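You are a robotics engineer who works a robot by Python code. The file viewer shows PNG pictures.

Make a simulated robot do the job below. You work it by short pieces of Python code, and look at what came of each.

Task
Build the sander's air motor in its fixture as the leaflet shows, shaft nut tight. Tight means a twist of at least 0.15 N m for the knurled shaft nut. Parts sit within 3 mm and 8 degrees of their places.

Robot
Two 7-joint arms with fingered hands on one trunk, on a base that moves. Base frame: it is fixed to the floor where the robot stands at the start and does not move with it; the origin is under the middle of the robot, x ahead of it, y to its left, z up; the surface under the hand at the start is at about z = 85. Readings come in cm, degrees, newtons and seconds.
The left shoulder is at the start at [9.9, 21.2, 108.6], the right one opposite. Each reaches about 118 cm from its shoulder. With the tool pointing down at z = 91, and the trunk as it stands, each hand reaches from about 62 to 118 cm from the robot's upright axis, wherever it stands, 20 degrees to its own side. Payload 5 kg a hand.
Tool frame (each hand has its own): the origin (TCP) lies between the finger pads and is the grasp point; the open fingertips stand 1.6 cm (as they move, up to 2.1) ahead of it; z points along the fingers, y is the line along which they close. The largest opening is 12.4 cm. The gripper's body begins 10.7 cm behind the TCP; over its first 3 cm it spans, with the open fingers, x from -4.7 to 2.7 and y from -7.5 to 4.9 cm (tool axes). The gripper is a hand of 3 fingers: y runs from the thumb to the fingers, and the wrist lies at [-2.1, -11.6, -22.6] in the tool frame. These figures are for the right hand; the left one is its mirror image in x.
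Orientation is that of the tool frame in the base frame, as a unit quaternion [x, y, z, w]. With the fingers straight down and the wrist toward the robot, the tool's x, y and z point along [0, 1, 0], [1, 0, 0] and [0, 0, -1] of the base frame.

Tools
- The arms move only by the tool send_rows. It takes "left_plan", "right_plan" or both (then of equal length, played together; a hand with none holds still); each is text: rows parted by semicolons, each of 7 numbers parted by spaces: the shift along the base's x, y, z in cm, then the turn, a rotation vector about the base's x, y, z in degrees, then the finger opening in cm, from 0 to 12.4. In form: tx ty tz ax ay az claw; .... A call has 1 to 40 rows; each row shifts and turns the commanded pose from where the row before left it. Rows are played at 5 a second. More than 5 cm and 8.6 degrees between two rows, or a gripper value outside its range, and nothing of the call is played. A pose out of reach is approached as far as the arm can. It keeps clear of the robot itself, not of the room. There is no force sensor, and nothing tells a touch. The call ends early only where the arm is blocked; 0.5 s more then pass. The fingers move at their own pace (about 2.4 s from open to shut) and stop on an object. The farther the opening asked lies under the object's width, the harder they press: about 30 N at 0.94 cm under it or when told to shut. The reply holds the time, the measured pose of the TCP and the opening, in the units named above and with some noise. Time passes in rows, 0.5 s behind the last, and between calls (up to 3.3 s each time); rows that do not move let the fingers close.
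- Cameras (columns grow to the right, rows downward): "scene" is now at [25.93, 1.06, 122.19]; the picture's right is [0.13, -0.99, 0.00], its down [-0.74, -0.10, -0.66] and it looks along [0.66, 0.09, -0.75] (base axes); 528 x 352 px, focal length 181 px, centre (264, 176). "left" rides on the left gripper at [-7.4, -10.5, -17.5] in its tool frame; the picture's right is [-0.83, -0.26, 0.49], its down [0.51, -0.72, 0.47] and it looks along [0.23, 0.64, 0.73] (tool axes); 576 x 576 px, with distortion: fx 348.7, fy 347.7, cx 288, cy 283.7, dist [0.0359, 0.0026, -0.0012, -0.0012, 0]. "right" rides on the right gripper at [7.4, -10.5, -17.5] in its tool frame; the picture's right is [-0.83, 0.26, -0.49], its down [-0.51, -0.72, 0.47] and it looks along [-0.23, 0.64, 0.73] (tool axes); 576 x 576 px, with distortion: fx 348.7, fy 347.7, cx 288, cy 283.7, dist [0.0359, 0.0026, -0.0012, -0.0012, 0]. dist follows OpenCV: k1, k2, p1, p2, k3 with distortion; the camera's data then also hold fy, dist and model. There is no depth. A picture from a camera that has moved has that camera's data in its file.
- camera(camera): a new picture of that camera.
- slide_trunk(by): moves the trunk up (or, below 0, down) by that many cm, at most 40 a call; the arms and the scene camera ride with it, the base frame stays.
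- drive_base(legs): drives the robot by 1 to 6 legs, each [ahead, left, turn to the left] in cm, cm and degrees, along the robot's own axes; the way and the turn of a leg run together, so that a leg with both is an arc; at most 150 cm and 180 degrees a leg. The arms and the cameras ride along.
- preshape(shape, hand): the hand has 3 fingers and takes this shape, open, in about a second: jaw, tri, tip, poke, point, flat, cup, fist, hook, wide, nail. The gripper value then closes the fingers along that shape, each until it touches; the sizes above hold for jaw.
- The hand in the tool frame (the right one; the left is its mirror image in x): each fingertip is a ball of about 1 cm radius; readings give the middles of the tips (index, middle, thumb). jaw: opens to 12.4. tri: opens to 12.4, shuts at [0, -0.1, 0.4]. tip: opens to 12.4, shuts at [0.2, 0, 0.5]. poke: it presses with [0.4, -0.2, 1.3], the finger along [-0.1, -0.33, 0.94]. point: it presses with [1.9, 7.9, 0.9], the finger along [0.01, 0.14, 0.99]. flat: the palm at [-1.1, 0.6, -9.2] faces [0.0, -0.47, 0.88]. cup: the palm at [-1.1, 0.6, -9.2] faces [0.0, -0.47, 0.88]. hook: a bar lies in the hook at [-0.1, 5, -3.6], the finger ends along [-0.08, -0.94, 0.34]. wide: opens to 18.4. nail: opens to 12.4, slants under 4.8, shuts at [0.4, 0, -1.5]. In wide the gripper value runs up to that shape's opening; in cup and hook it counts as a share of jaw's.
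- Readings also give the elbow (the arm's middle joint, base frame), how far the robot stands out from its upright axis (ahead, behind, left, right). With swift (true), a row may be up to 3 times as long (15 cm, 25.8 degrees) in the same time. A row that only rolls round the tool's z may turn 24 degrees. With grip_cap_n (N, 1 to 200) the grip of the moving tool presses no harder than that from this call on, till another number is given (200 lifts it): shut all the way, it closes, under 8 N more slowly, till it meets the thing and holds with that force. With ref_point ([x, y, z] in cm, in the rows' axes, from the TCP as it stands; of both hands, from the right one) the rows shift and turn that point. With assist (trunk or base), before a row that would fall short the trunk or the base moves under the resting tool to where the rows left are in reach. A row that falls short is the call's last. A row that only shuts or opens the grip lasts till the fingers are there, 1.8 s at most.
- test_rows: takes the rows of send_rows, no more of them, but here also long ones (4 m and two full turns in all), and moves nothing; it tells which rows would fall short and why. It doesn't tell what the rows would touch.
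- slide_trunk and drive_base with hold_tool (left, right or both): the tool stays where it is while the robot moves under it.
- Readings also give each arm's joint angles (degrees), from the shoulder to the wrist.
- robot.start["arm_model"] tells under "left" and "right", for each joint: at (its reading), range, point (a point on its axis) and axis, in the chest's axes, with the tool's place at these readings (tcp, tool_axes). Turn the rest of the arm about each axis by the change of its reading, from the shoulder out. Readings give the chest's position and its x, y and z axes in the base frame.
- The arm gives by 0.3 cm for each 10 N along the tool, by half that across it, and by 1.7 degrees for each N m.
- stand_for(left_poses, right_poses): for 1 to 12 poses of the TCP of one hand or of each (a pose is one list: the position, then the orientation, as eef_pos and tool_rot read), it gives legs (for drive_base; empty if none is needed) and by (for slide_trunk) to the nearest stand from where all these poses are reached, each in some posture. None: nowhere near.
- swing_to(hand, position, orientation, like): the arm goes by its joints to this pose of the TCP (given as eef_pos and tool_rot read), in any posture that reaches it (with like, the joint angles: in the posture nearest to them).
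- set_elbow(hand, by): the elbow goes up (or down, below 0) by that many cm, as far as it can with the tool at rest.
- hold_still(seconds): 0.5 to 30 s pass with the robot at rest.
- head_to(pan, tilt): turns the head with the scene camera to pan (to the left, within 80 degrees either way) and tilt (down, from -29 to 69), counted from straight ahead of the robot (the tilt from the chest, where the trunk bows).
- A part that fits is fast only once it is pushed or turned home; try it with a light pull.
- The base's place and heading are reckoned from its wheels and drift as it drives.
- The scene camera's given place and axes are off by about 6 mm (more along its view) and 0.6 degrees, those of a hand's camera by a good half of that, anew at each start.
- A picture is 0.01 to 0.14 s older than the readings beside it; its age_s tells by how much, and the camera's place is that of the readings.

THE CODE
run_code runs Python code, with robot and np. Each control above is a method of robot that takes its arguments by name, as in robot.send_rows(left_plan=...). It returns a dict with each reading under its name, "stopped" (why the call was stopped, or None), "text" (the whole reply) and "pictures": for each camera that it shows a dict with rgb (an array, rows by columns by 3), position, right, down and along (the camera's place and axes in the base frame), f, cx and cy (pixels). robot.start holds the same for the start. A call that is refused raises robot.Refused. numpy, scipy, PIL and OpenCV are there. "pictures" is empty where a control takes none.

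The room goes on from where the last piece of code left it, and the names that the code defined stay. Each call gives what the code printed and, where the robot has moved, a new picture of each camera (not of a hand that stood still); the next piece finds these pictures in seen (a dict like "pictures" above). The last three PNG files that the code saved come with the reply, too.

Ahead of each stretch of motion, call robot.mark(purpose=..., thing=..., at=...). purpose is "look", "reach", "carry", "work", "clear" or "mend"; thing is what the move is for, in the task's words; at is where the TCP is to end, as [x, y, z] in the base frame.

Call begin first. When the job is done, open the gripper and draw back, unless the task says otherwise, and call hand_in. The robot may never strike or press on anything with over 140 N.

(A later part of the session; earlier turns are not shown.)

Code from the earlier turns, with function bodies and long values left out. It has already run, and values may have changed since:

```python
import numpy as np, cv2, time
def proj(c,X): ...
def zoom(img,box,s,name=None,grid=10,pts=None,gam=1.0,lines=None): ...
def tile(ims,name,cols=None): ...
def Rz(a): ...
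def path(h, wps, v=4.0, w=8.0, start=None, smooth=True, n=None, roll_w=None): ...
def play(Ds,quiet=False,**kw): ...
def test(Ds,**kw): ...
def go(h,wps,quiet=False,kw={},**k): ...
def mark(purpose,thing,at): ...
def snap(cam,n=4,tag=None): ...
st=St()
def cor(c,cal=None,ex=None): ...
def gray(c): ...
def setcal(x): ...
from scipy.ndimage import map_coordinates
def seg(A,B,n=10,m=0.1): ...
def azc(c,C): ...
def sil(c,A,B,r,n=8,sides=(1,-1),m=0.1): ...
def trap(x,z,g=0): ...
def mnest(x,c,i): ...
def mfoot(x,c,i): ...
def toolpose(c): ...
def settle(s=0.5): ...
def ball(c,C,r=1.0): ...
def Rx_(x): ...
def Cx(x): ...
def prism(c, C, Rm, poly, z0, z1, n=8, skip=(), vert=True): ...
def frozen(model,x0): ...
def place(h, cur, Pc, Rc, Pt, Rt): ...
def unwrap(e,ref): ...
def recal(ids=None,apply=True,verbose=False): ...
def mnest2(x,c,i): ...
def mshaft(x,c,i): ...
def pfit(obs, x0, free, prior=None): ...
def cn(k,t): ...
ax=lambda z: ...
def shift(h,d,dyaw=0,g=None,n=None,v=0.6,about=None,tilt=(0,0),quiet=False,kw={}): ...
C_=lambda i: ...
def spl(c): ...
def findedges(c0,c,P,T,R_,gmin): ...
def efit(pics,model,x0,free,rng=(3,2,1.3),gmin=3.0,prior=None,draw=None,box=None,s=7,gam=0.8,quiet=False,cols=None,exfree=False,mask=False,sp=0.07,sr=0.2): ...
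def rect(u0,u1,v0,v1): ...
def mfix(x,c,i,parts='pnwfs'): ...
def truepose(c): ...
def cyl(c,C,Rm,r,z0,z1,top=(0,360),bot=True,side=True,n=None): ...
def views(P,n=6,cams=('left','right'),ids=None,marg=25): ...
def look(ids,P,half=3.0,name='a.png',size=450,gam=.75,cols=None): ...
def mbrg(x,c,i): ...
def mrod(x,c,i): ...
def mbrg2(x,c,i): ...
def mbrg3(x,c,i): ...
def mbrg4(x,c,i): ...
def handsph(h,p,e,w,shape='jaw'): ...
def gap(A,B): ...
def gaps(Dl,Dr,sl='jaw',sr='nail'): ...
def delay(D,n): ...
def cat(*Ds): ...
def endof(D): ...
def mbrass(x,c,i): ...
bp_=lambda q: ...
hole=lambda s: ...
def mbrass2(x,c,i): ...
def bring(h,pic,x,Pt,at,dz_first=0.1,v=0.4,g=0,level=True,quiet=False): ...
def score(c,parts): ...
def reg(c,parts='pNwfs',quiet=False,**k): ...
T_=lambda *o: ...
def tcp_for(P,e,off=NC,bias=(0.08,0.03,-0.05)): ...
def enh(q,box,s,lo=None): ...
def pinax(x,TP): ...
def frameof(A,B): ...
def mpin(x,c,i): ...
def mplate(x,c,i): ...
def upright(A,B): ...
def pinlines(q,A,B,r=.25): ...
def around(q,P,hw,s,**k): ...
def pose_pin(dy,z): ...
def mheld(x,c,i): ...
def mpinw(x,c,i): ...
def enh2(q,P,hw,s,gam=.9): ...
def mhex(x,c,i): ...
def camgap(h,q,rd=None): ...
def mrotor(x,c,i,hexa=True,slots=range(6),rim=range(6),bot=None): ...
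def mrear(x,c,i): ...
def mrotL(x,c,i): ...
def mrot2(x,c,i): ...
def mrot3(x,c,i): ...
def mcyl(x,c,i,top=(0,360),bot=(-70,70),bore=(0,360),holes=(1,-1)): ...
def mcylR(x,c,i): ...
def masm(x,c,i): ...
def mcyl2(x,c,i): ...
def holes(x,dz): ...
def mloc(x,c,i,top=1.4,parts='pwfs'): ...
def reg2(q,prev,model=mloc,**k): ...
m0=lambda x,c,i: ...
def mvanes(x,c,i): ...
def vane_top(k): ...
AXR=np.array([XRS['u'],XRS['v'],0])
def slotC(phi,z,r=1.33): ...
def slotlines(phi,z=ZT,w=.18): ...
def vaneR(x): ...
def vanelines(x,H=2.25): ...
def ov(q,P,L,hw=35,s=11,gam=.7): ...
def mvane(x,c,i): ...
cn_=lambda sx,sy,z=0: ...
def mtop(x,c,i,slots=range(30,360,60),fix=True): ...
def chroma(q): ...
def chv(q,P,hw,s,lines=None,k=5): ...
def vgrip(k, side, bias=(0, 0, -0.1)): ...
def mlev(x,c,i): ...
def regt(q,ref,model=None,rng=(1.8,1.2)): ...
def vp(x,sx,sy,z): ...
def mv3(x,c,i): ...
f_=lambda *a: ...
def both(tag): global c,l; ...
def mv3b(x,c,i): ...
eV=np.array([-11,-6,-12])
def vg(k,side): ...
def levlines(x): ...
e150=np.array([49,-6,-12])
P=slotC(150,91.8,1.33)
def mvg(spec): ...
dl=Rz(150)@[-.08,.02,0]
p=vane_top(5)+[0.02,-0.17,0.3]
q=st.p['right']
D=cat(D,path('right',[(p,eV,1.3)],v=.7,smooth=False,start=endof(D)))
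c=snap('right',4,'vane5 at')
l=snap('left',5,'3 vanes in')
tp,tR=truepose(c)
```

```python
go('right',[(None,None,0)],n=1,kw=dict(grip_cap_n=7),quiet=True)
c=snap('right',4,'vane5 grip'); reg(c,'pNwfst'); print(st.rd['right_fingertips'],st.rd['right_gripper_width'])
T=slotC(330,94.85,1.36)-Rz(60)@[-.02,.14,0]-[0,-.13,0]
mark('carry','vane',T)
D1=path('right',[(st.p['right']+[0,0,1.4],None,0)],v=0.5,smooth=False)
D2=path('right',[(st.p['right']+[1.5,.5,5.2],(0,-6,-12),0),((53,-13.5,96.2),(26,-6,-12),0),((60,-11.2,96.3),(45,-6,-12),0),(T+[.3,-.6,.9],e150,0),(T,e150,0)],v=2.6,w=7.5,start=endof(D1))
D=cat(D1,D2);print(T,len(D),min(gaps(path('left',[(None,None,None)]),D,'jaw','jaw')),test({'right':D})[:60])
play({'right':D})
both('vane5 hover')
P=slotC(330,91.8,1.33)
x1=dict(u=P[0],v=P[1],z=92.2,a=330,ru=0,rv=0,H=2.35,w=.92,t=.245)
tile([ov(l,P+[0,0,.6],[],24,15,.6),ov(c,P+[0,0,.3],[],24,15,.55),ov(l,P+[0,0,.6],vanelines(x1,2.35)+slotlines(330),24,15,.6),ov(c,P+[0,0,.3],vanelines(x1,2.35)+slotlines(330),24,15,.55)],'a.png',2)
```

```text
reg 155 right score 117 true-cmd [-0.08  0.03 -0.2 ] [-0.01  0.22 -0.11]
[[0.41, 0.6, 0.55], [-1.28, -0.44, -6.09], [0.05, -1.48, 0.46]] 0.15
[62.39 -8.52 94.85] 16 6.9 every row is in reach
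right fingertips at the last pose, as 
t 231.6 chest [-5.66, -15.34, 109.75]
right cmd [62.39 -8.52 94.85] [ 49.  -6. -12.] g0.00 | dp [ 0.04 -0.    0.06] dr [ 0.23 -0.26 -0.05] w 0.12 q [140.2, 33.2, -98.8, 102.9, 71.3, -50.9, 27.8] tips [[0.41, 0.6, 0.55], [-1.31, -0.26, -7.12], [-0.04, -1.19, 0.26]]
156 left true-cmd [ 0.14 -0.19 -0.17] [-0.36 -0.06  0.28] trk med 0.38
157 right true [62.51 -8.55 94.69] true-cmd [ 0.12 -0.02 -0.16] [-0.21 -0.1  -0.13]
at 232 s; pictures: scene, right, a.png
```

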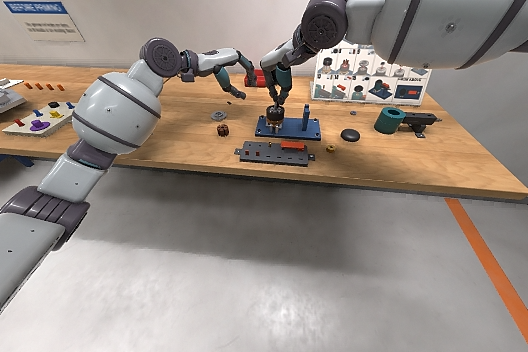

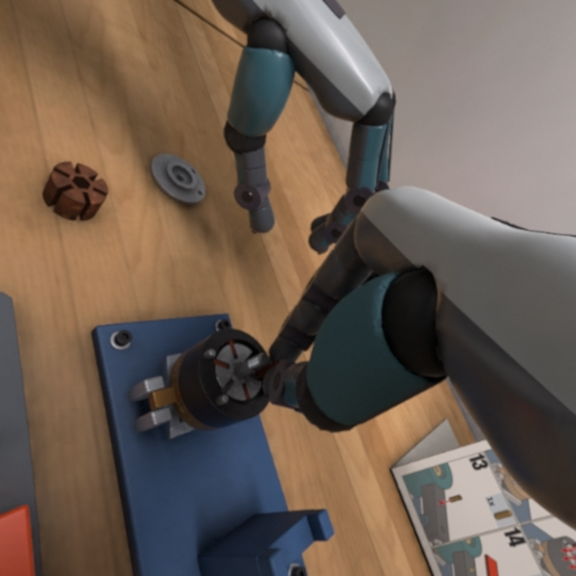

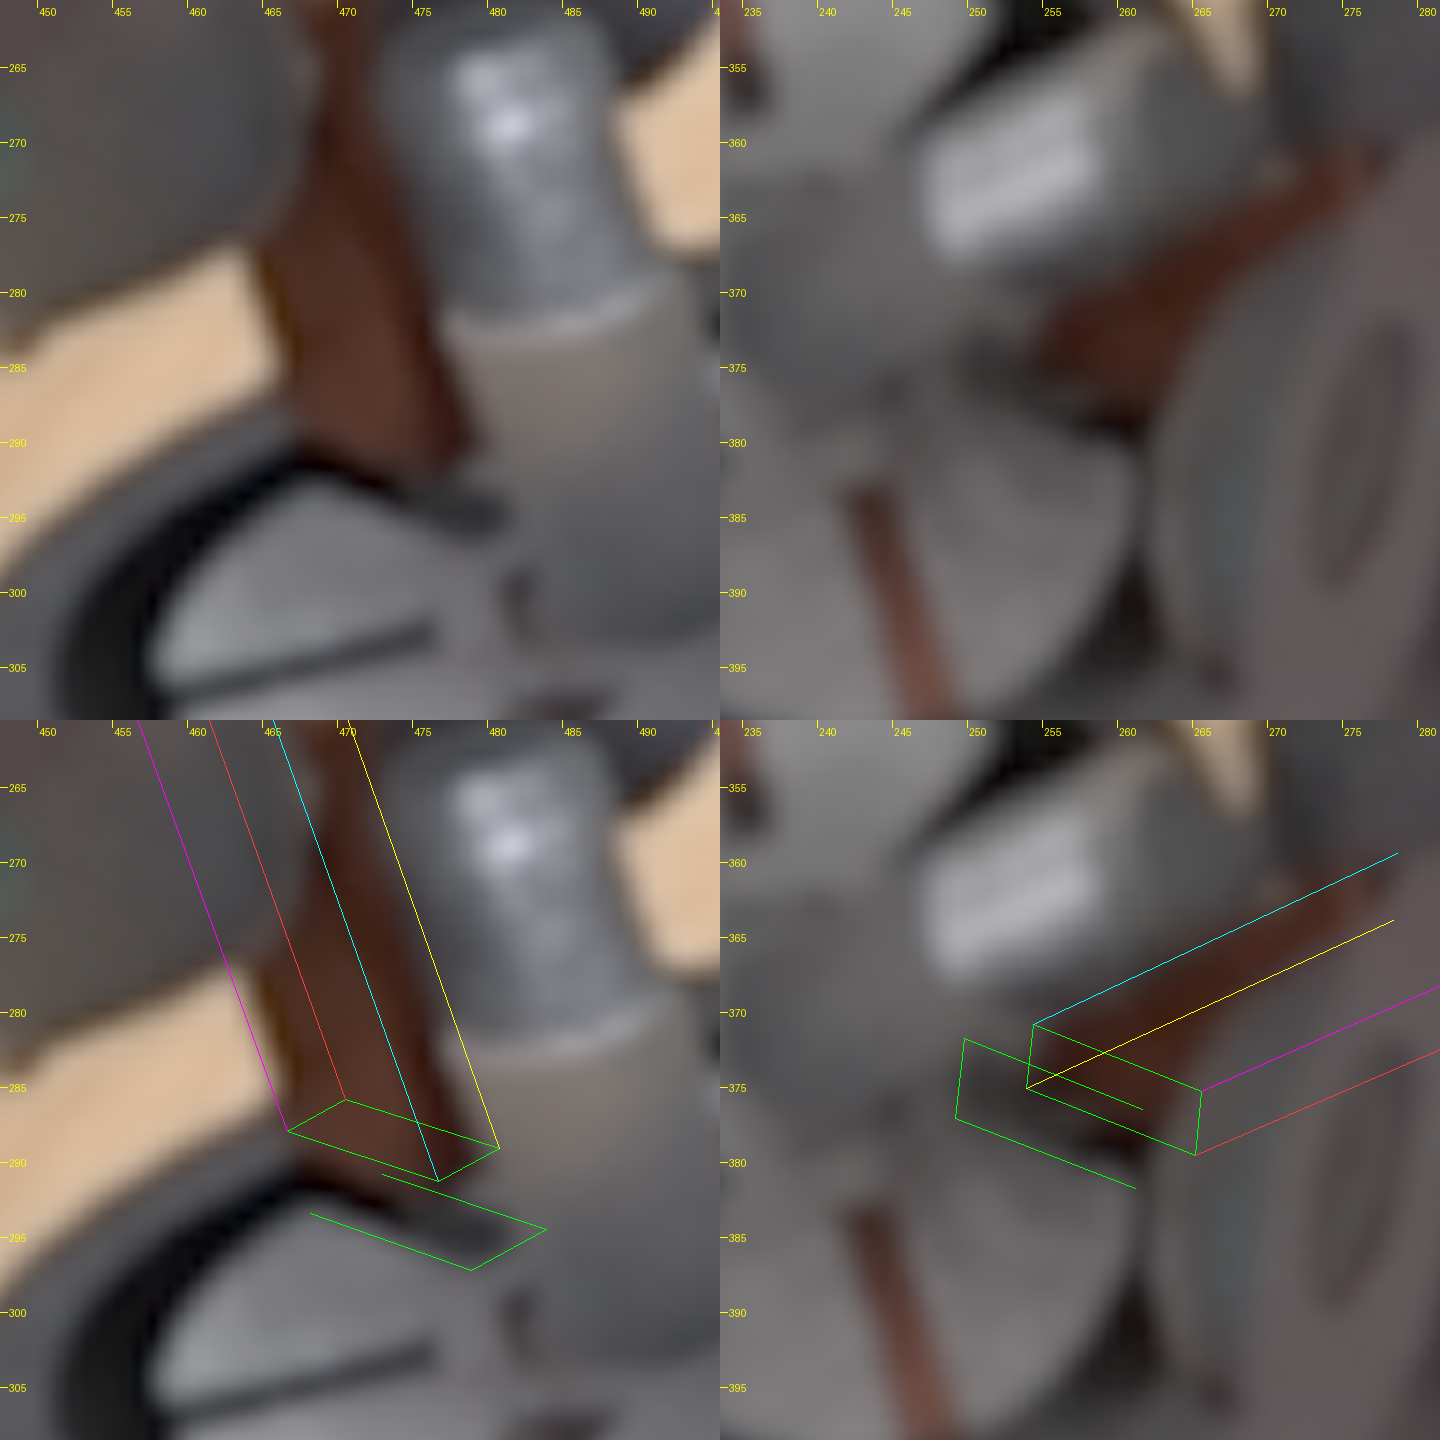

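```python
x0=pfit([(l,f_(1,1,0),(467.3,290)),(l,f_(-1,1,0),(476,292.5)),(l,f_(-1,-1,0),(479.5,290.5)),(c,f_(-1,1,0),(255.3,371)),(c,f_(-1,-1,0),(254.5,375))],x1,['u','v','z','a'])
sp330={'left':[((1,1,0),(-1,1,0),9),((-1,1,0),(-1,-1,0),3),((1,1,0),(1,1,.85),8),((-1,-1,0),(-1,-1,1.3),10)],'right':[((-1,1,0),(-1,1,2.2),16),((-1,-1,0),(.2,-1,0),6),((-1,-1,0),(-1,1,0),3)]}
x=efit([l,c],mvg(sp330),x0,['u','v','z','a','ru','rv'],rng=(1.8,1.2),prior=dict(ru=4,rv=4,a=5),draw='b.png',box=22,s=16,gam=.55,gmin=1.5)
print(Rz(-330)@(Cx(x)-AXR), truepose(c)[1].T@(Cx(x)-truepose(c)[0]))
```

```text
pfit u=62.318 v=-8.621 z=92.088 a=325.436 res [-0.7 -1.1 -0.5  0.3  0.3  0.2 -0.6  0.1 -0.6  0.3]
u=62.342(0.01) v=-8.612(0.01) z=92.089(0.01) a=326.010(1.06) ru=-1.307(0.66) rv=-6.469(1.15) | n [(30, 30), (23, 25)] med 0.19 
[ 1.44  0.03 92.09] [ 0.62 -0.43  2.49]
at 232 s; pictures: b.png
```

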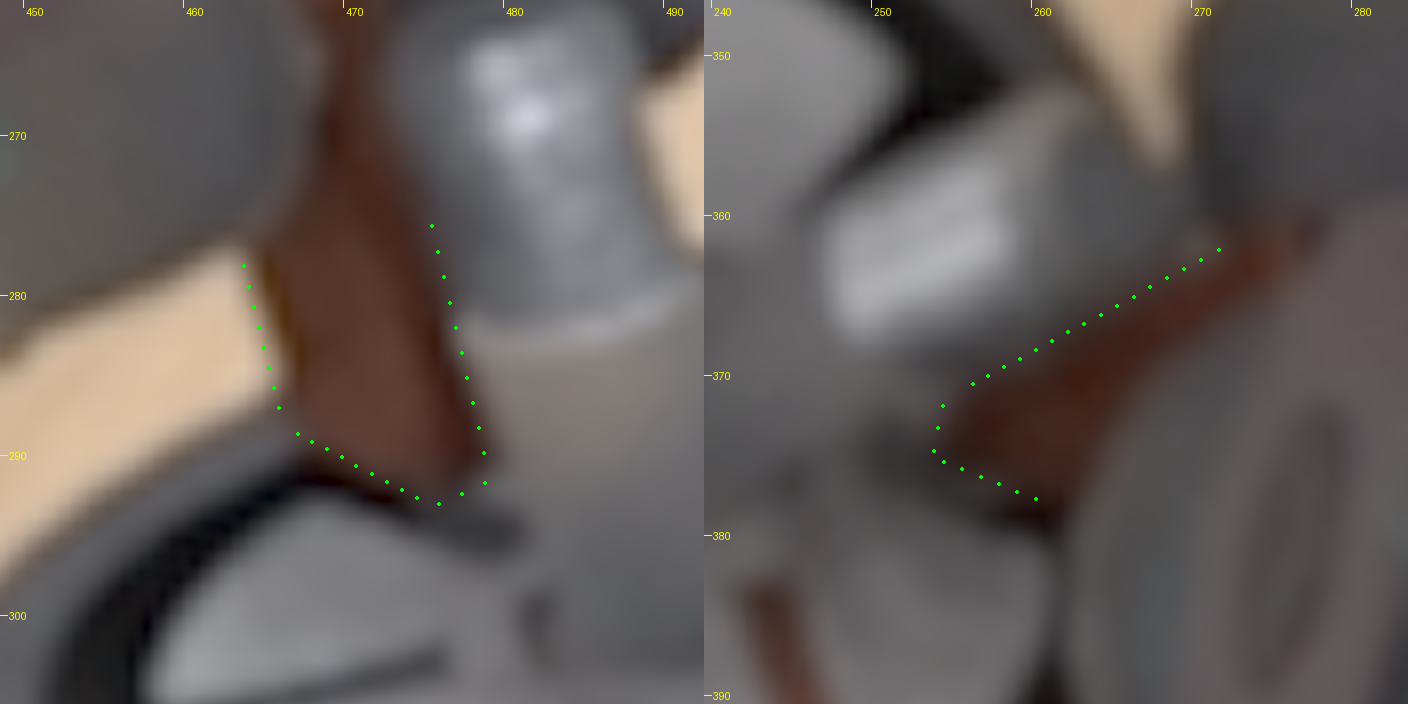

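```python
dl=Rz(330)@[-.08,-.02,0]; ab=Cx(x)-(truepose(c)[0]-c['cp'])
p=st.p['right']+dl+(Rz(3.5)-np.eye(3))@(st.p['right']-ab); e=e150+[3.5,0,0]
D=path('right',[(p+[0,0,-.08],e,0)],n=1)
D=cat(D,path('right',[(p+[0,0,-.8],e,0)],n=4,smooth=False,start=endof(D)))
play({'right':D})
both('vane5 in')
tile([ov(l,P+[0,0,1.2],[],26,14,.6),ov(c,P+[0,0,.6],[],26,14,.55),ov(st.pics[156],P+[0,0,1.2],[],26,14,.6),ov(c,P+[0,0,.6],slotlines(330),26,14,.55)],'a.png',2)
```

```text
t 233.1 chest [-5.71, -15.39, 109.69]
right cmd [62.31 -8.49 94.05] [ 52.5  -6.  -12. ] g0.00 | dp [-0.02  0.04 -0.16] dr [ 0.17 -0.08 -0.16] w 0.13 q [138.9, 33.9, -98.5, 102.8, 73.0, -48.9, 23.0] tips [[0.41, 0.6, 0.55], [-1.31, -0.26, -7.12], [-0.04, -1.19, 0.26]]
158 left true-cmd [ 0.24 -0.17 -0.24] [-0.29  0.15  0.06] trk med 1.26
159 right true [62.34 -8.57 93.82] true-cmd [ 0.03 -0.08 -0.23] [-0.27  0.08 -0.19]
at 233 s; pictures: scene, right, a.png
```

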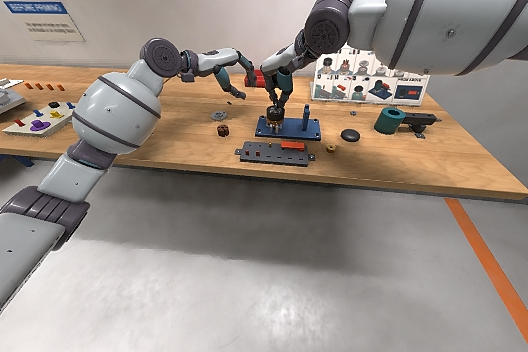

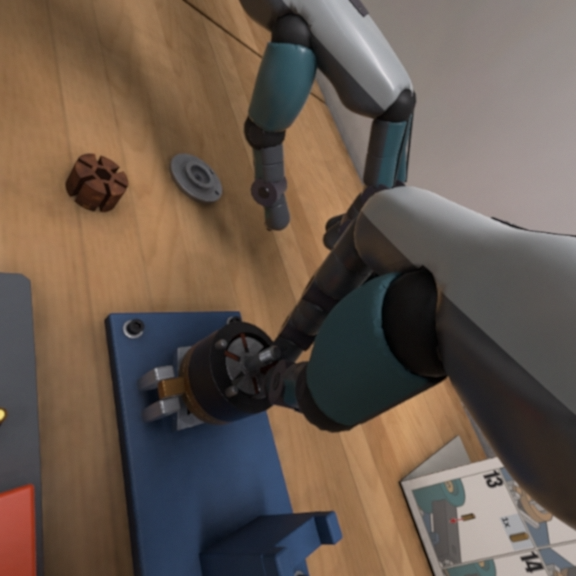

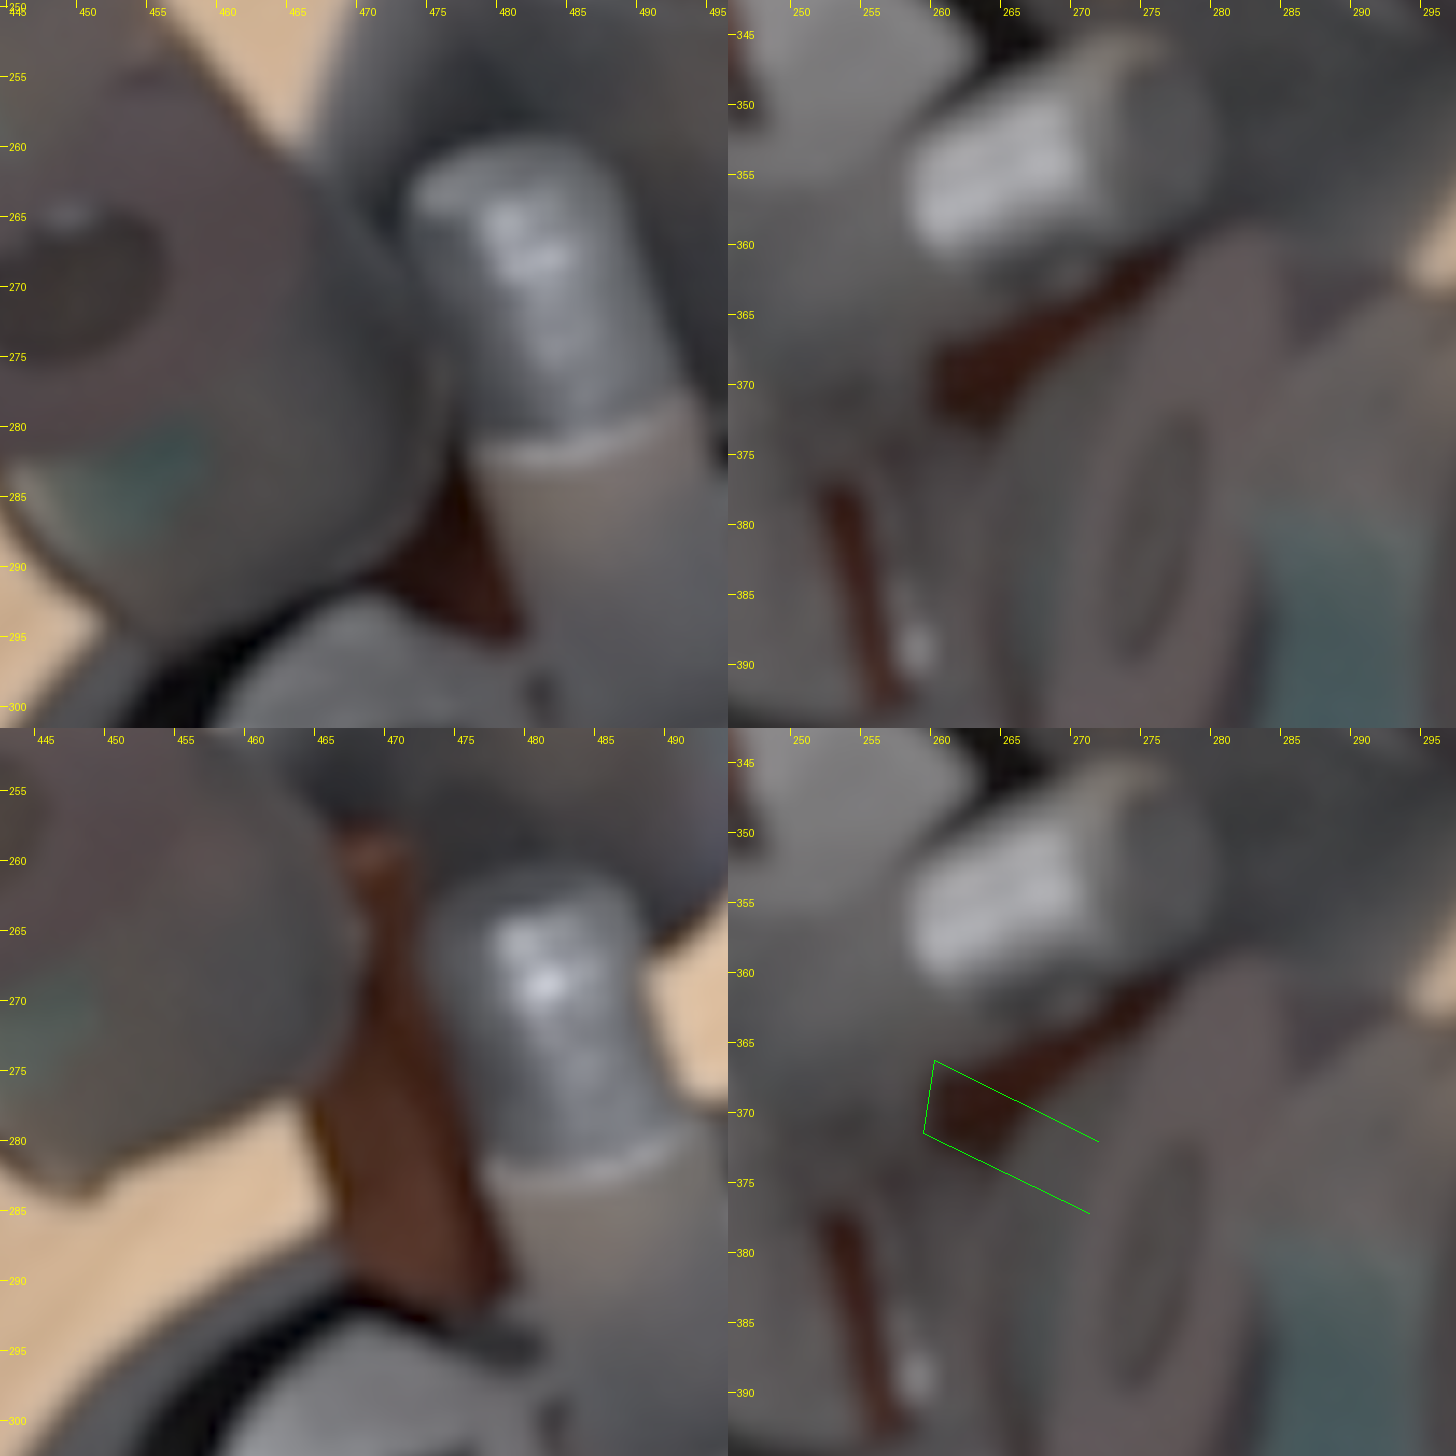

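```python
p=st.p['right'].copy()
D=path('right',[(p+[0,0,-.3],None,0)],n=1)
D=cat(D,path('right',[(None,None,1.1)],n=1,start=endof(D)))
play({'right':D},quiet=True)
both('vane5 released')
tile([ov(l,P+[0,0,.8],[],30,12,.5),ov(c,P+[0,0,.6],[],30,12,.5)],'a.png',2)
```

```text
160 left true-cmd [ 0.21 -0.13 -0.26] [-0.13 -0.02 -0.01] trk med 0.90
161 right true [62.41 -8.42 93.56] true-cmd [ 0.1   0.07 -0.19] [-0.22  0.07 -0.26]
at 235 s; pictures: scene, right, a.png
```

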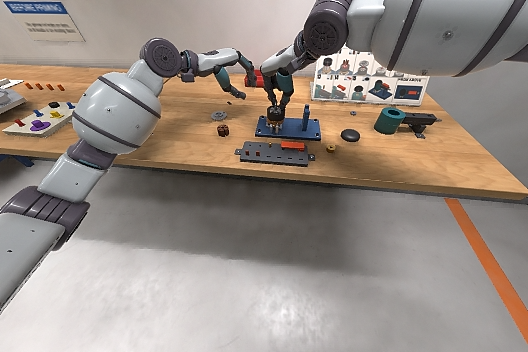

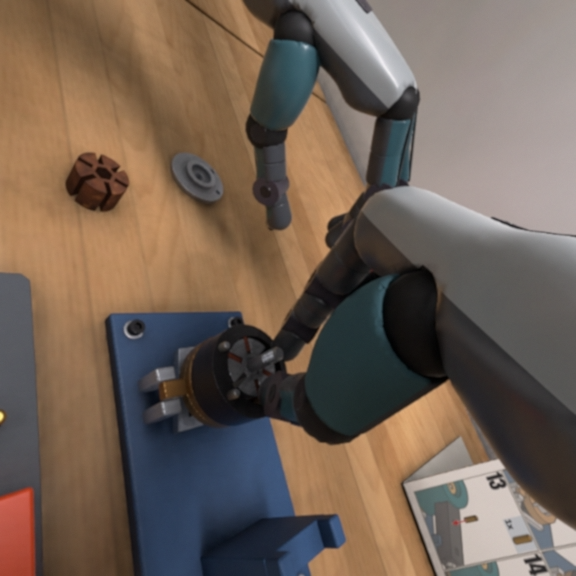

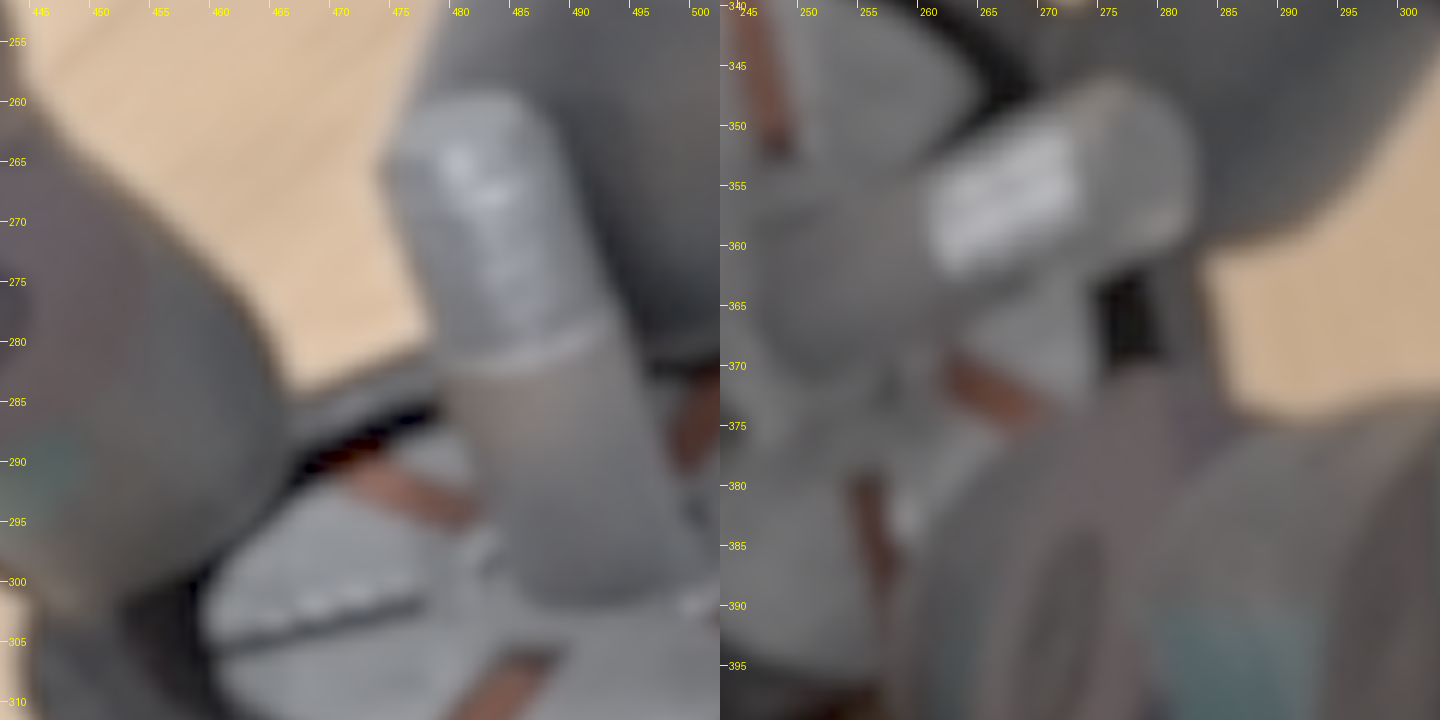

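```python
def mvt(phi):
    def m(x,c,i):
        g=lambda a,b:AXR+Rz(phi)@[a,b,x['z']]
        return [seg(g(x['ri'],-.12),g(x['ri'],.12),3,.25),seg(g(x['ro'],-.12),g(x['ro'],.12),3,.25)]
    return m
def prof(q,phi,z=91.78):
    r=np.arange(.5,2.5,.02);o=0
    for t in (-.05,0,.05):
        uv=proj(cor(q),AXR+np.stack([r,0*r+t,0*r+z],1)@Rz(phi).T);o=o+map_coordinates(chroma(q),[uv[:,1],uv[:,0]],order=1)/3
    m=(r>1.15)&(r<1.6);hi=np.median(o[m]);lo=np.median(np.r_[o[:6],o[-6:]]);k=np.where(o>(hi+lo)/2)[0]
    return (r[k[0]].round(2),r[k[-1]].round(2)) if len(k) else None
for i in (154,160,131,133,157,159):
    q=st.pics[i]; print(i,q['cam'],int(azc(cor(q),AXR)),[(p,prof(q,p)) for p in (90,150,270,330)])
OBSR=(np.array([68.42,-18.55,94.65]),np.array([39.71,-34.41,8.87]))
S,r_=handsph('right',OBSR[0],OBSR[1],1.1,'jaw')
lo=np.array([58.7,-18.3,86]);hi=np.array([63.4,-17.15,92.86]);print('saddle gap',(np.linalg.norm(S-np.clip(S,lo,hi),axis=1)-r_).min())
print(st.p['left'],st.e['left'],st.g)
```

```text
154 left 117 [(90, (np.float64(1.08), np.float64(2.04))), (150, (np.float64(0.98), np.float64(1.72))), (270, (np.float64(0.96), np.float64(1.78))), (330, (np.float64(1.46), np.float64(2.48)))]
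160 left 117 [(90, (np.float64(0.98), np.float64(1.86))), (150, (np.float64(0.9), np.float64(1.62))), (270, (np.float64(0.98), np.float64(1.86))), (330, (np.float64(0.96), np.float64(1.88)))]
131 right 129 [(90, (np.float64(1.08), np.float64(2.06))), (150, (np.float64(2.22), np.float64(2.48))), (270, (np.float64(0.68), np.float64(2.22))), (330, (np.float64(0.5), np.float64(1.3)))]
133 right 129 [(90, (np.float64(1.08), np.float64(2.04))), (150, (np.float64(2.2), np.float64(2.48))), (270, (np.float64(1.02), np.float64(2.48))), (330, (np.float64(0.5), np.float64(1.94)))]
157 right -170 [(90, (np.float64(1.1), np.float64(2.06))), (150, (np.float64(0.98), np.float64(1.94))), (270, (np.float64(0.92), np.float64(1.8))), (330, (np.float64(0.58), np.float64(2.18)))]
159 right -167 [(90, (np.float64(1.12), np.float64(2.1))), (150, (np.float64(1.0), np.float64(1.92))), (270, (np.float64(0.84), np.float64(1.8))), (330, (np.float64(0.74), np.float64(2.48)))]
saddle gap 3.1808116506038813
[68.42  2.71 94.65] [-39.71 -34.41  -8.87] {'left': np.float64(3.0), 'right': np.float64(1.1)}
at 235 s; pictures: none, as the robot has not moved
```

```python
print(gap(handsph('left',st.p['left'],st.e['left'],12.4,'jaw'),handsph('right',st.p['right'],st.e['right'],1.1,'jaw')))
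eL=np.array([11,-6,12]); bL=np.array([.15,-.05,-.12])
pL=vane_top(1)+[0.02,-0.07,0.12]-bL
q=st.p['right']
DR=path('right',[(q+[.2,-.1,1.5],None,1.1),(q+[1.5,-3,3.0],(50,-14,-6),1.1),((67,-16,96),(42,-30,6),1.1),(OBSR[0],OBSR[1],1.1)],v=2.6,w=7)
DL=path('left',[((62,2.5,96),(-25,-25,-2),7),((51,-2,94),(2,-10,9),2),(pL+[.3,0,3.4],eL,1.3),(pL+[0,0,1.8],eL,1.3)],v=2.8,w=7.5,start=(st.p['left'],st.e['left'],12.4))
DL=cat(DL,path('left',[(pL,eL,1.3)],v=.7,smooth=False,start=endof(DL)))
print(len(DL),len(DR),gaps(DL,DR,'jaw','jaw'));print(test({'left':DL,'right':DR})[:300])
```

```text
6.8
16 9 [6.8, 5.9, 5.8, 6.9, 8.4, 10.3, 12.7, 14.8, 14.0, 13.0, 12.3, 12.0, 12.2, 12.2, 12.2, 12.2]
every row is in reach
left fingertips at the last pose, as now bent (base frame): [[46.8, 11.9, 87.4], [45.5, 13.8, 87.9], [42.1, 9.9, 87.3]]
right fingertips at the last pose, as now bent (base frame): [[70.9, 7.1, 94.8], [70.5, 1.3, 99.8], [69.9, 4.8, 93.2]]
at 235 s; pictures: scene
```

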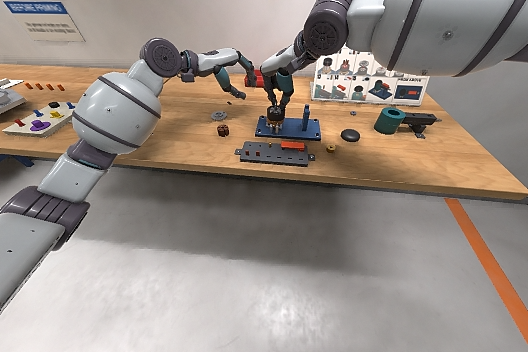

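```python
mark('reach','vane',pL)
st.rd=robot.preshape(shape='tip',hand='left'); st.g['left']=12.4
DL[:,6]=np.maximum(1.3,12.4-np.arange(len(DL))*2.0)
play({'left':DL,'right':DR})
l=snap('left',4,'vane1 at'); reg(l,'pNwfst')
c=snap('right',6,'4 vanes in'); reg(c,'pNwfs'); efit([c],mtop,{},[],exfree=True,mask=True,rng=(2.2,1.6,1.1),sp=.1); REFR=c
tp,tR=truepose(l); print('tcp',tp,'rel',tp-vane_top(1))
tile([enh2(l,vane_top(1),40,9),ov(c,AXR+[0,0,91.8],slotlines(30)+slotlines(210)+slotlines(90),45,8)],'a.png')
```

```text
t 239.6 chest [-5.65, -15.41, 109.37]
left cmd [45.2  -4.54 87.99] [11. -6. 12.] g1.30 | dp [ 0.23 -0.16  0.04] dr [ 0.01  0.13 -0.06] w 1.36 q [126.9, 36.8, -88.8, 130.4, 50.4, -110.0, 93.2] tips [[-0.25, 1.62, 0.55], [1.29, -0.52, -5.65], [-0.02, -1.62, 0.34]]
right cmd [ 68.42 -18.55  94.65] [ 39.71 -34.41   8.87] g1.10 | dp [ 0.02 -0.11 -0.02] dr [-0.31  0.39 -0.2 ] w 1.04 q [126.0, 50.6, -91.6, 100.9, 79.1, -16.9, 18.7] tips [[0.32, 1.56, 0.54], [-1.21, -0.38, -5.68], [0.04, -1.6, 0.39]]
reg 162 left score 127 true-cmd [ 0.03 -0.21  0.23] [-0.15  0.2   0.12]
reg 163 right score 49 true-cmd [-0.11 -0.25  0.  ] [-0.23  0.5  -0.1 ]
 | n [(193, 402)] med 0.26 ex [[-0.03 -0.04  0.05 -0.19 -0.11 -0.03]]
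tcp [45.23 -4.74 88.22] rel [-0.1  -0.23  0.47]
at 240 s; pictures: scene, right, left, a.png
```

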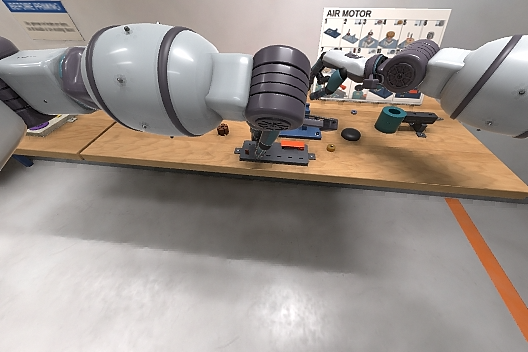

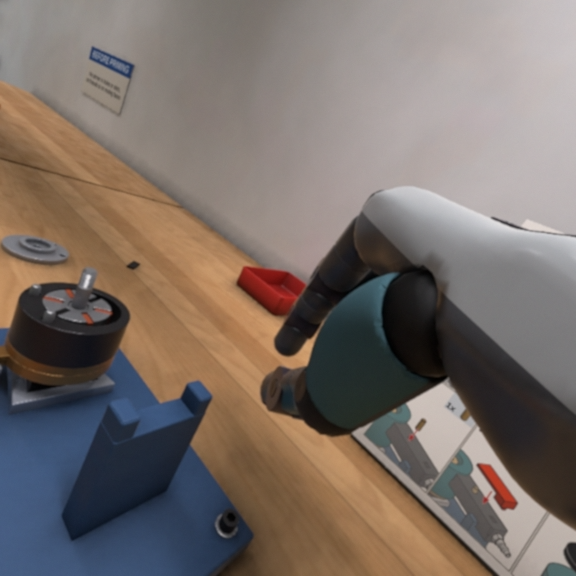

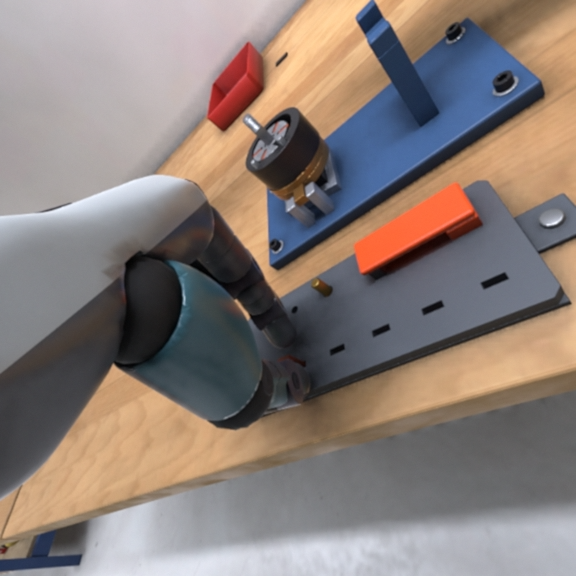

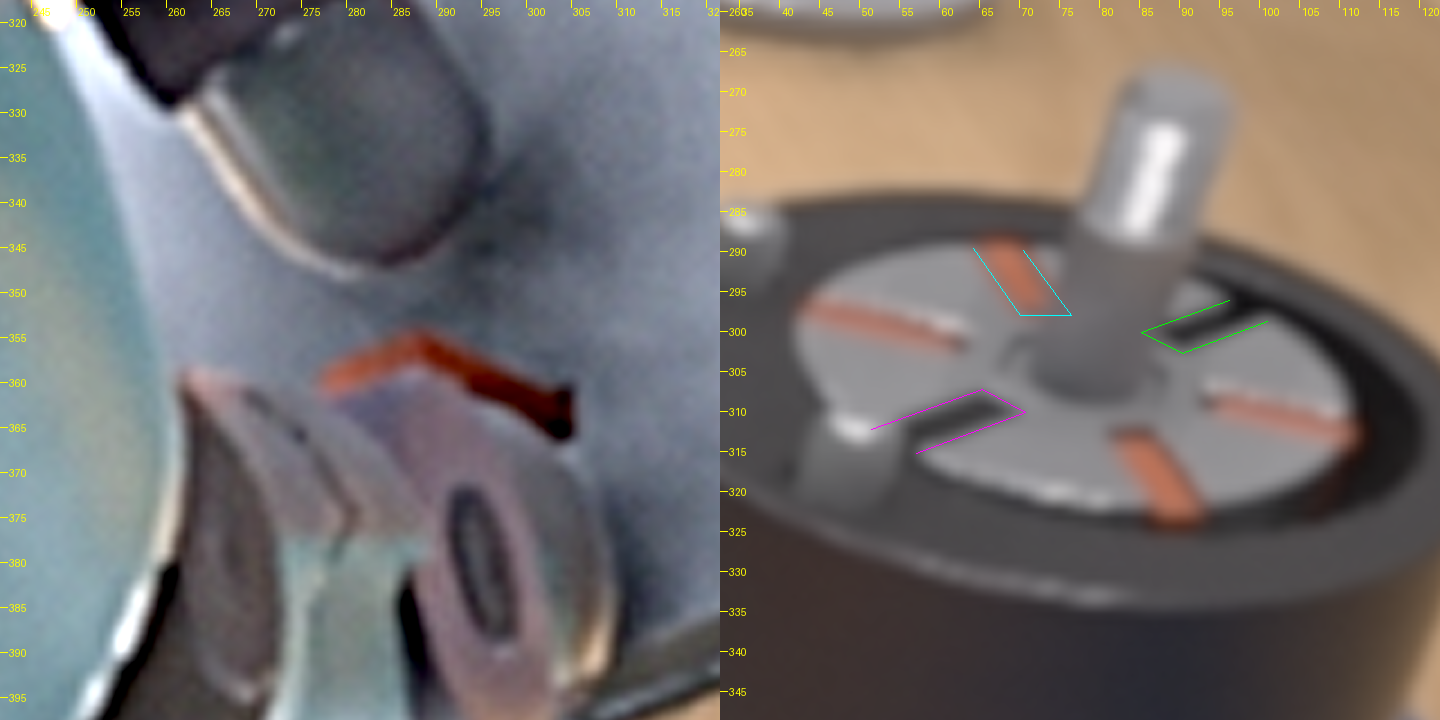

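```python
q=c; print([(p,prof(q,p)) for p in (90,150,270,330)])
p=st.p['left']+[.06,.1,-.3]
go('left',[(p,None,1.3)],n=1)
l=snap('left',4,'vane1 at2'); reg(l,'pNwfst')
tp,tR=truepose(l); print('tcp',tp,'rel',tp-vane_top(1))
tile([zoom(st.pics[162],(250,325,320,395),10,gam=.6,grid=5),zoom(l,(250,325,320,395),10,gam=.6,grid=5)],'a.png')
```

```text
[(90, (np.float64(0.98), np.float64(1.94))), (150, (np.float64(0.9), np.float64(1.8))), (270, (np.float64(0.9), np.float64(1.94))), (330, (np.float64(0.9), np.float64(1.9)))]
t 240.5 chest [-5.7, -15.44, 109.35]
left cmd [45.26 -4.44 87.69] [11. -6. 12.] g1.30 | dp [ 0.19 -0.26  0.31] dr [-0.22  0.23 -0.06] w 1.44 q [128.5, 37.0, -90.5, 130.3, 51.3, -108.6, 94.1] tips [[-0.25, 1.62, 0.55], [1.29, -0.52, -5.65], [0.09, -1.77, 0.31]]
reg 164 left score 128 true-cmd [-0.02 -0.31  0.51] [-0.11  0.34 -0.02]
tcp [45.25 -4.75 88.2 ] rel [-0.09 -0.23  0.45]
at 240 s; pictures: scene, a.png
```

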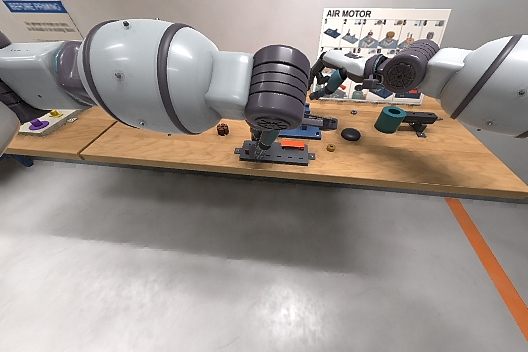

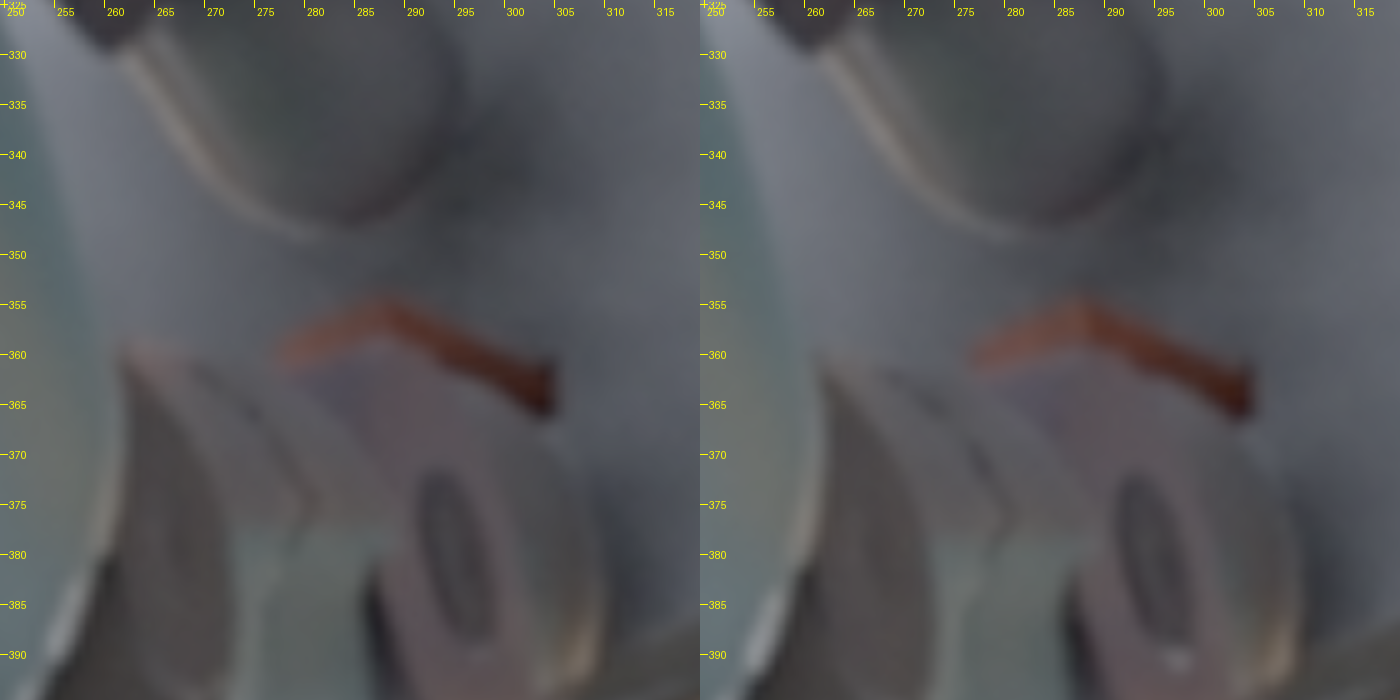

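```python
eL2=np.array([11,-2.5,9]); p=np.array([45.22,-4.52,88.05])
D=path('left',[(p,eL2,1.3)],n=2,smooth=False); D=cat(D,path('left',[(None,None,0)],n=1,start=endof(D)))
play({'left':D},grip_cap_n=7)
l=snap('left',4,'vane1 grip'); reg(l,'pNwfst')
tp,tR=truepose(l); print('tcp',tp,'rel',tp-vane_top(1))
tile([zoom(l,(250,325,320,395),10,gam=.6,grid=5)],'a.png')
```

```text
t 242.8 chest [-5.77, -15.36, 109.74]
left cmd [45.22 -4.52 88.05] [11.  -2.5  9. ] g0.00 | dp [ 0.13 -0.15 -0.  ] dr [0.24 0.13 0.18] w 0.34 q [130.1, 38.6, -92.1, 129.7, 54.9, -103.7, 95.2] tips [[-0.4, 0.49, 0.37], [1.21, -0.41, -6.39], [-0.01, -1.5, 0.44]]
reg 165 left score 131 true-cmd [-0.07 -0.18  0.02] [0.05 0.14 0.33]
tcp [45.15 -4.7  88.07] rel [-0.19 -0.18  0.32]
at 243 s; pictures: scene, left, a.png
```

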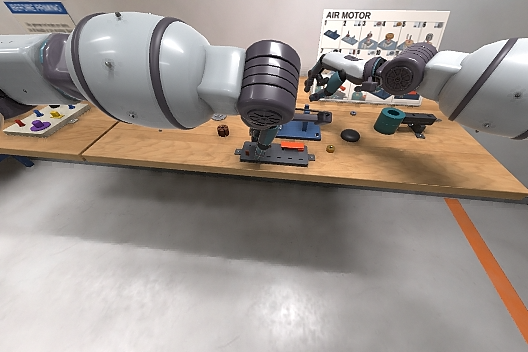

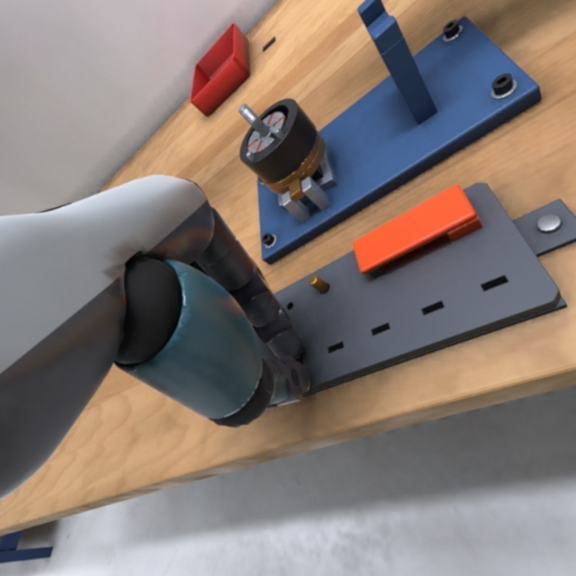

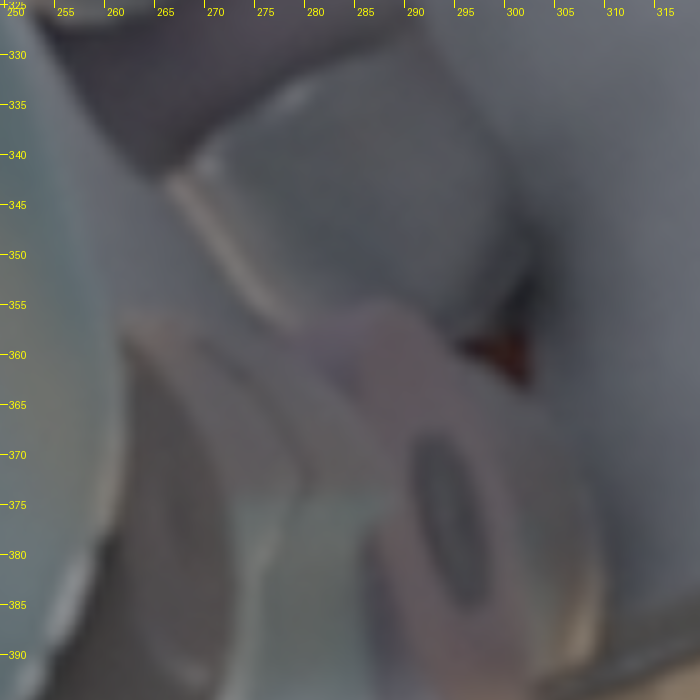

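```python
mark('mend','vane',(45.5,-4.45,88.05))
D=path('left',[(None,None,1.2)],n=1)
D=cat(D,path('left',[((45.3,-4.5,88.45),None,1.2)],n=1,start=endof(D)))
D=cat(D,path('left',[((45.52,-4.45,88.4),None,1.2)],n=1,start=endof(D)))
D=cat(D,path('left',[((45.52,-4.45,88.03),None,1.2)],n=1,start=endof(D)))
play({'left':D})
l=snap('left',4,'vane1 at3'); reg(l,'pNwfst')
tp,tR=truepose(l); print('tcp',tp,'rel',tp-vane_top(1))
xv=dict(u=45.33,v=-4.517,z=85.45,a=90,ru=0,rv=0)
tile([zoom(l,(250,325,320,395),10,gam=.6,grid=5),zoom(l,(250,325,320,395),10,gam=.6,grid=5,lines=[proj(cor(l),k) for k in vanelines(xv,2.3)])],'a.png')
```

```text
t 244.5 chest [-5.76, -15.35, 109.74]
left cmd [45.52 -4.45 88.03] [11.  -2.5  9. ] g1.20 | dp [ 0.16 -0.12 -0.04] dr [ 0.15 -0.09  0.01] w 1.1 q [130.0, 38.6, -92.0, 129.3, 54.6, -103.6, 94.8] tips [[-0.31, 1.68, 0.45], [1.18, -0.44, -5.7], [-0.04, -1.73, 0.38]]
reg 166 left score 131 true-cmd [ 0.01 -0.21  0.13] [ 0.09 -0.05  0.33]
tcp [45.53 -4.66 88.16] rel [ 0.2  -0.15  0.41]
at 245 s; pictures: scene, left, a.png
```

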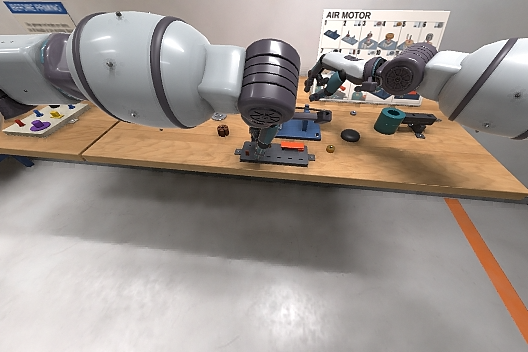

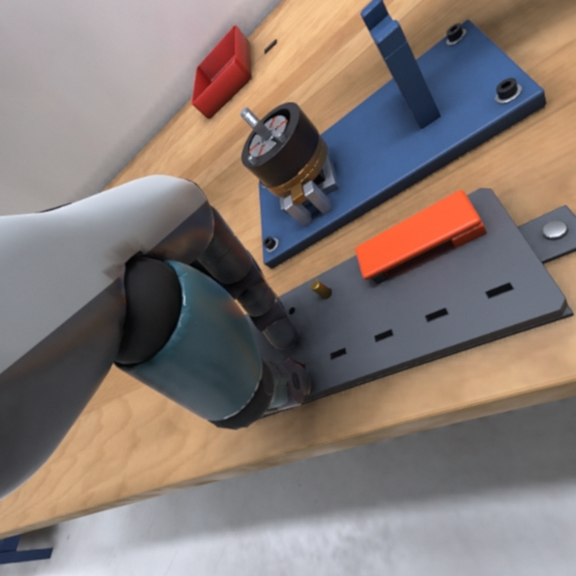

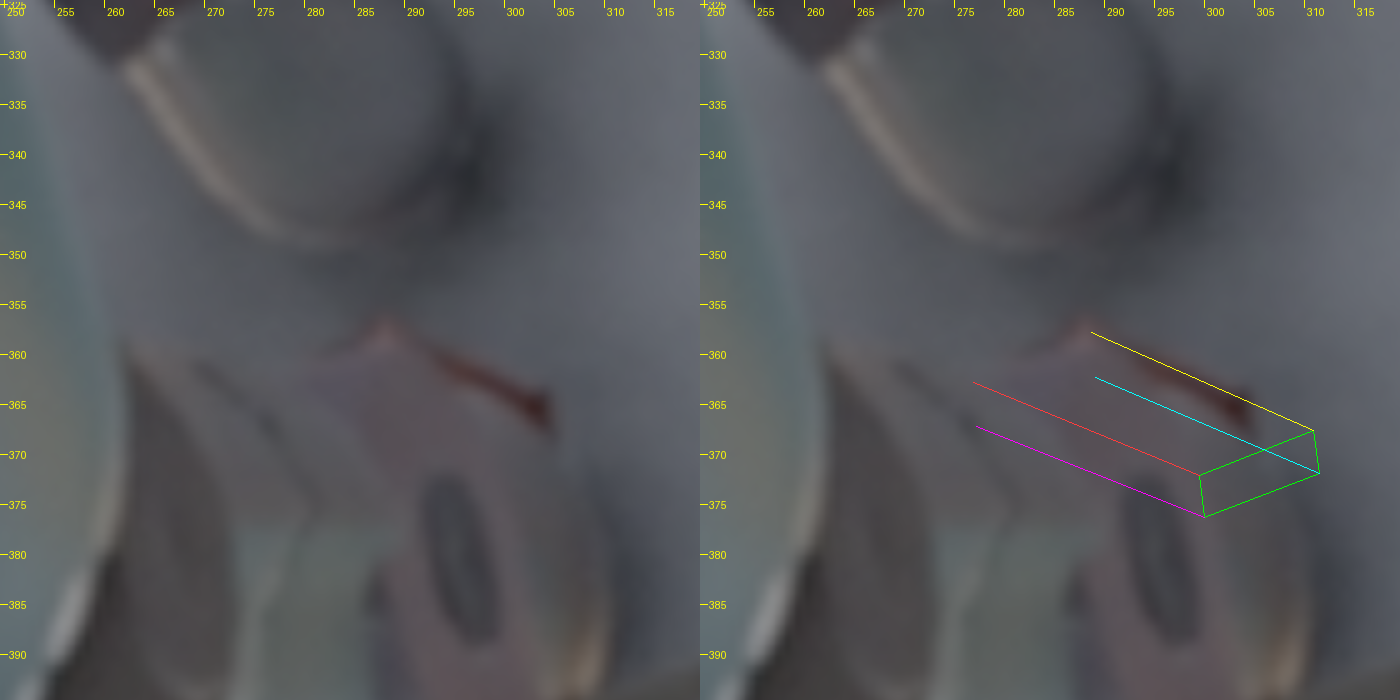

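```python
D=path('left',[((45.5,-4.43,87.93),None,0)],n=1); D=cat(D,path('left',[(None,None,0)],n=1,start=endof(D)))
play({'left':D},grip_cap_n=7)
l=snap('left',4,'vane1 grip2'); reg(l,'pNwfst')
tp,tR=truepose(l); print('tcp',tp,'rel',tp-vane_top(1))
tile([zoom(l,(250,325,320,395),10,gam=.6,grid=5),zoom(l,(250,325,320,395),10,gam=.6,grid=5,lines=[proj(cor(l),k) for k in vanelines(xv,2.3)])],'a.png')
```

```text
t 245.4 chest [-5.79, -15.37, 109.74]
left cmd [45.5  -4.43 87.93] [11.  -2.5  9. ] g0.00 | dp [-0.01 -0.15  0.04] dr [0.16 0.05 0.17] w 0.0 q [130.0, 38.7, -91.9, 129.4, 54.7, -103.5, 94.8] tips [[-0.37, 0.79, 0.47], [1.22, -0.33, -5.81], [-0.08, -1.17, 0.41]]
reg 167 left score 131 true-cmd [-0.07 -0.22  0.22] [0.07 0.06 0.27]
tcp [45.43 -4.65 88.15] rel [ 0.1  -0.13  0.41]
at 245 s; pictures: scene, left, a.png
```

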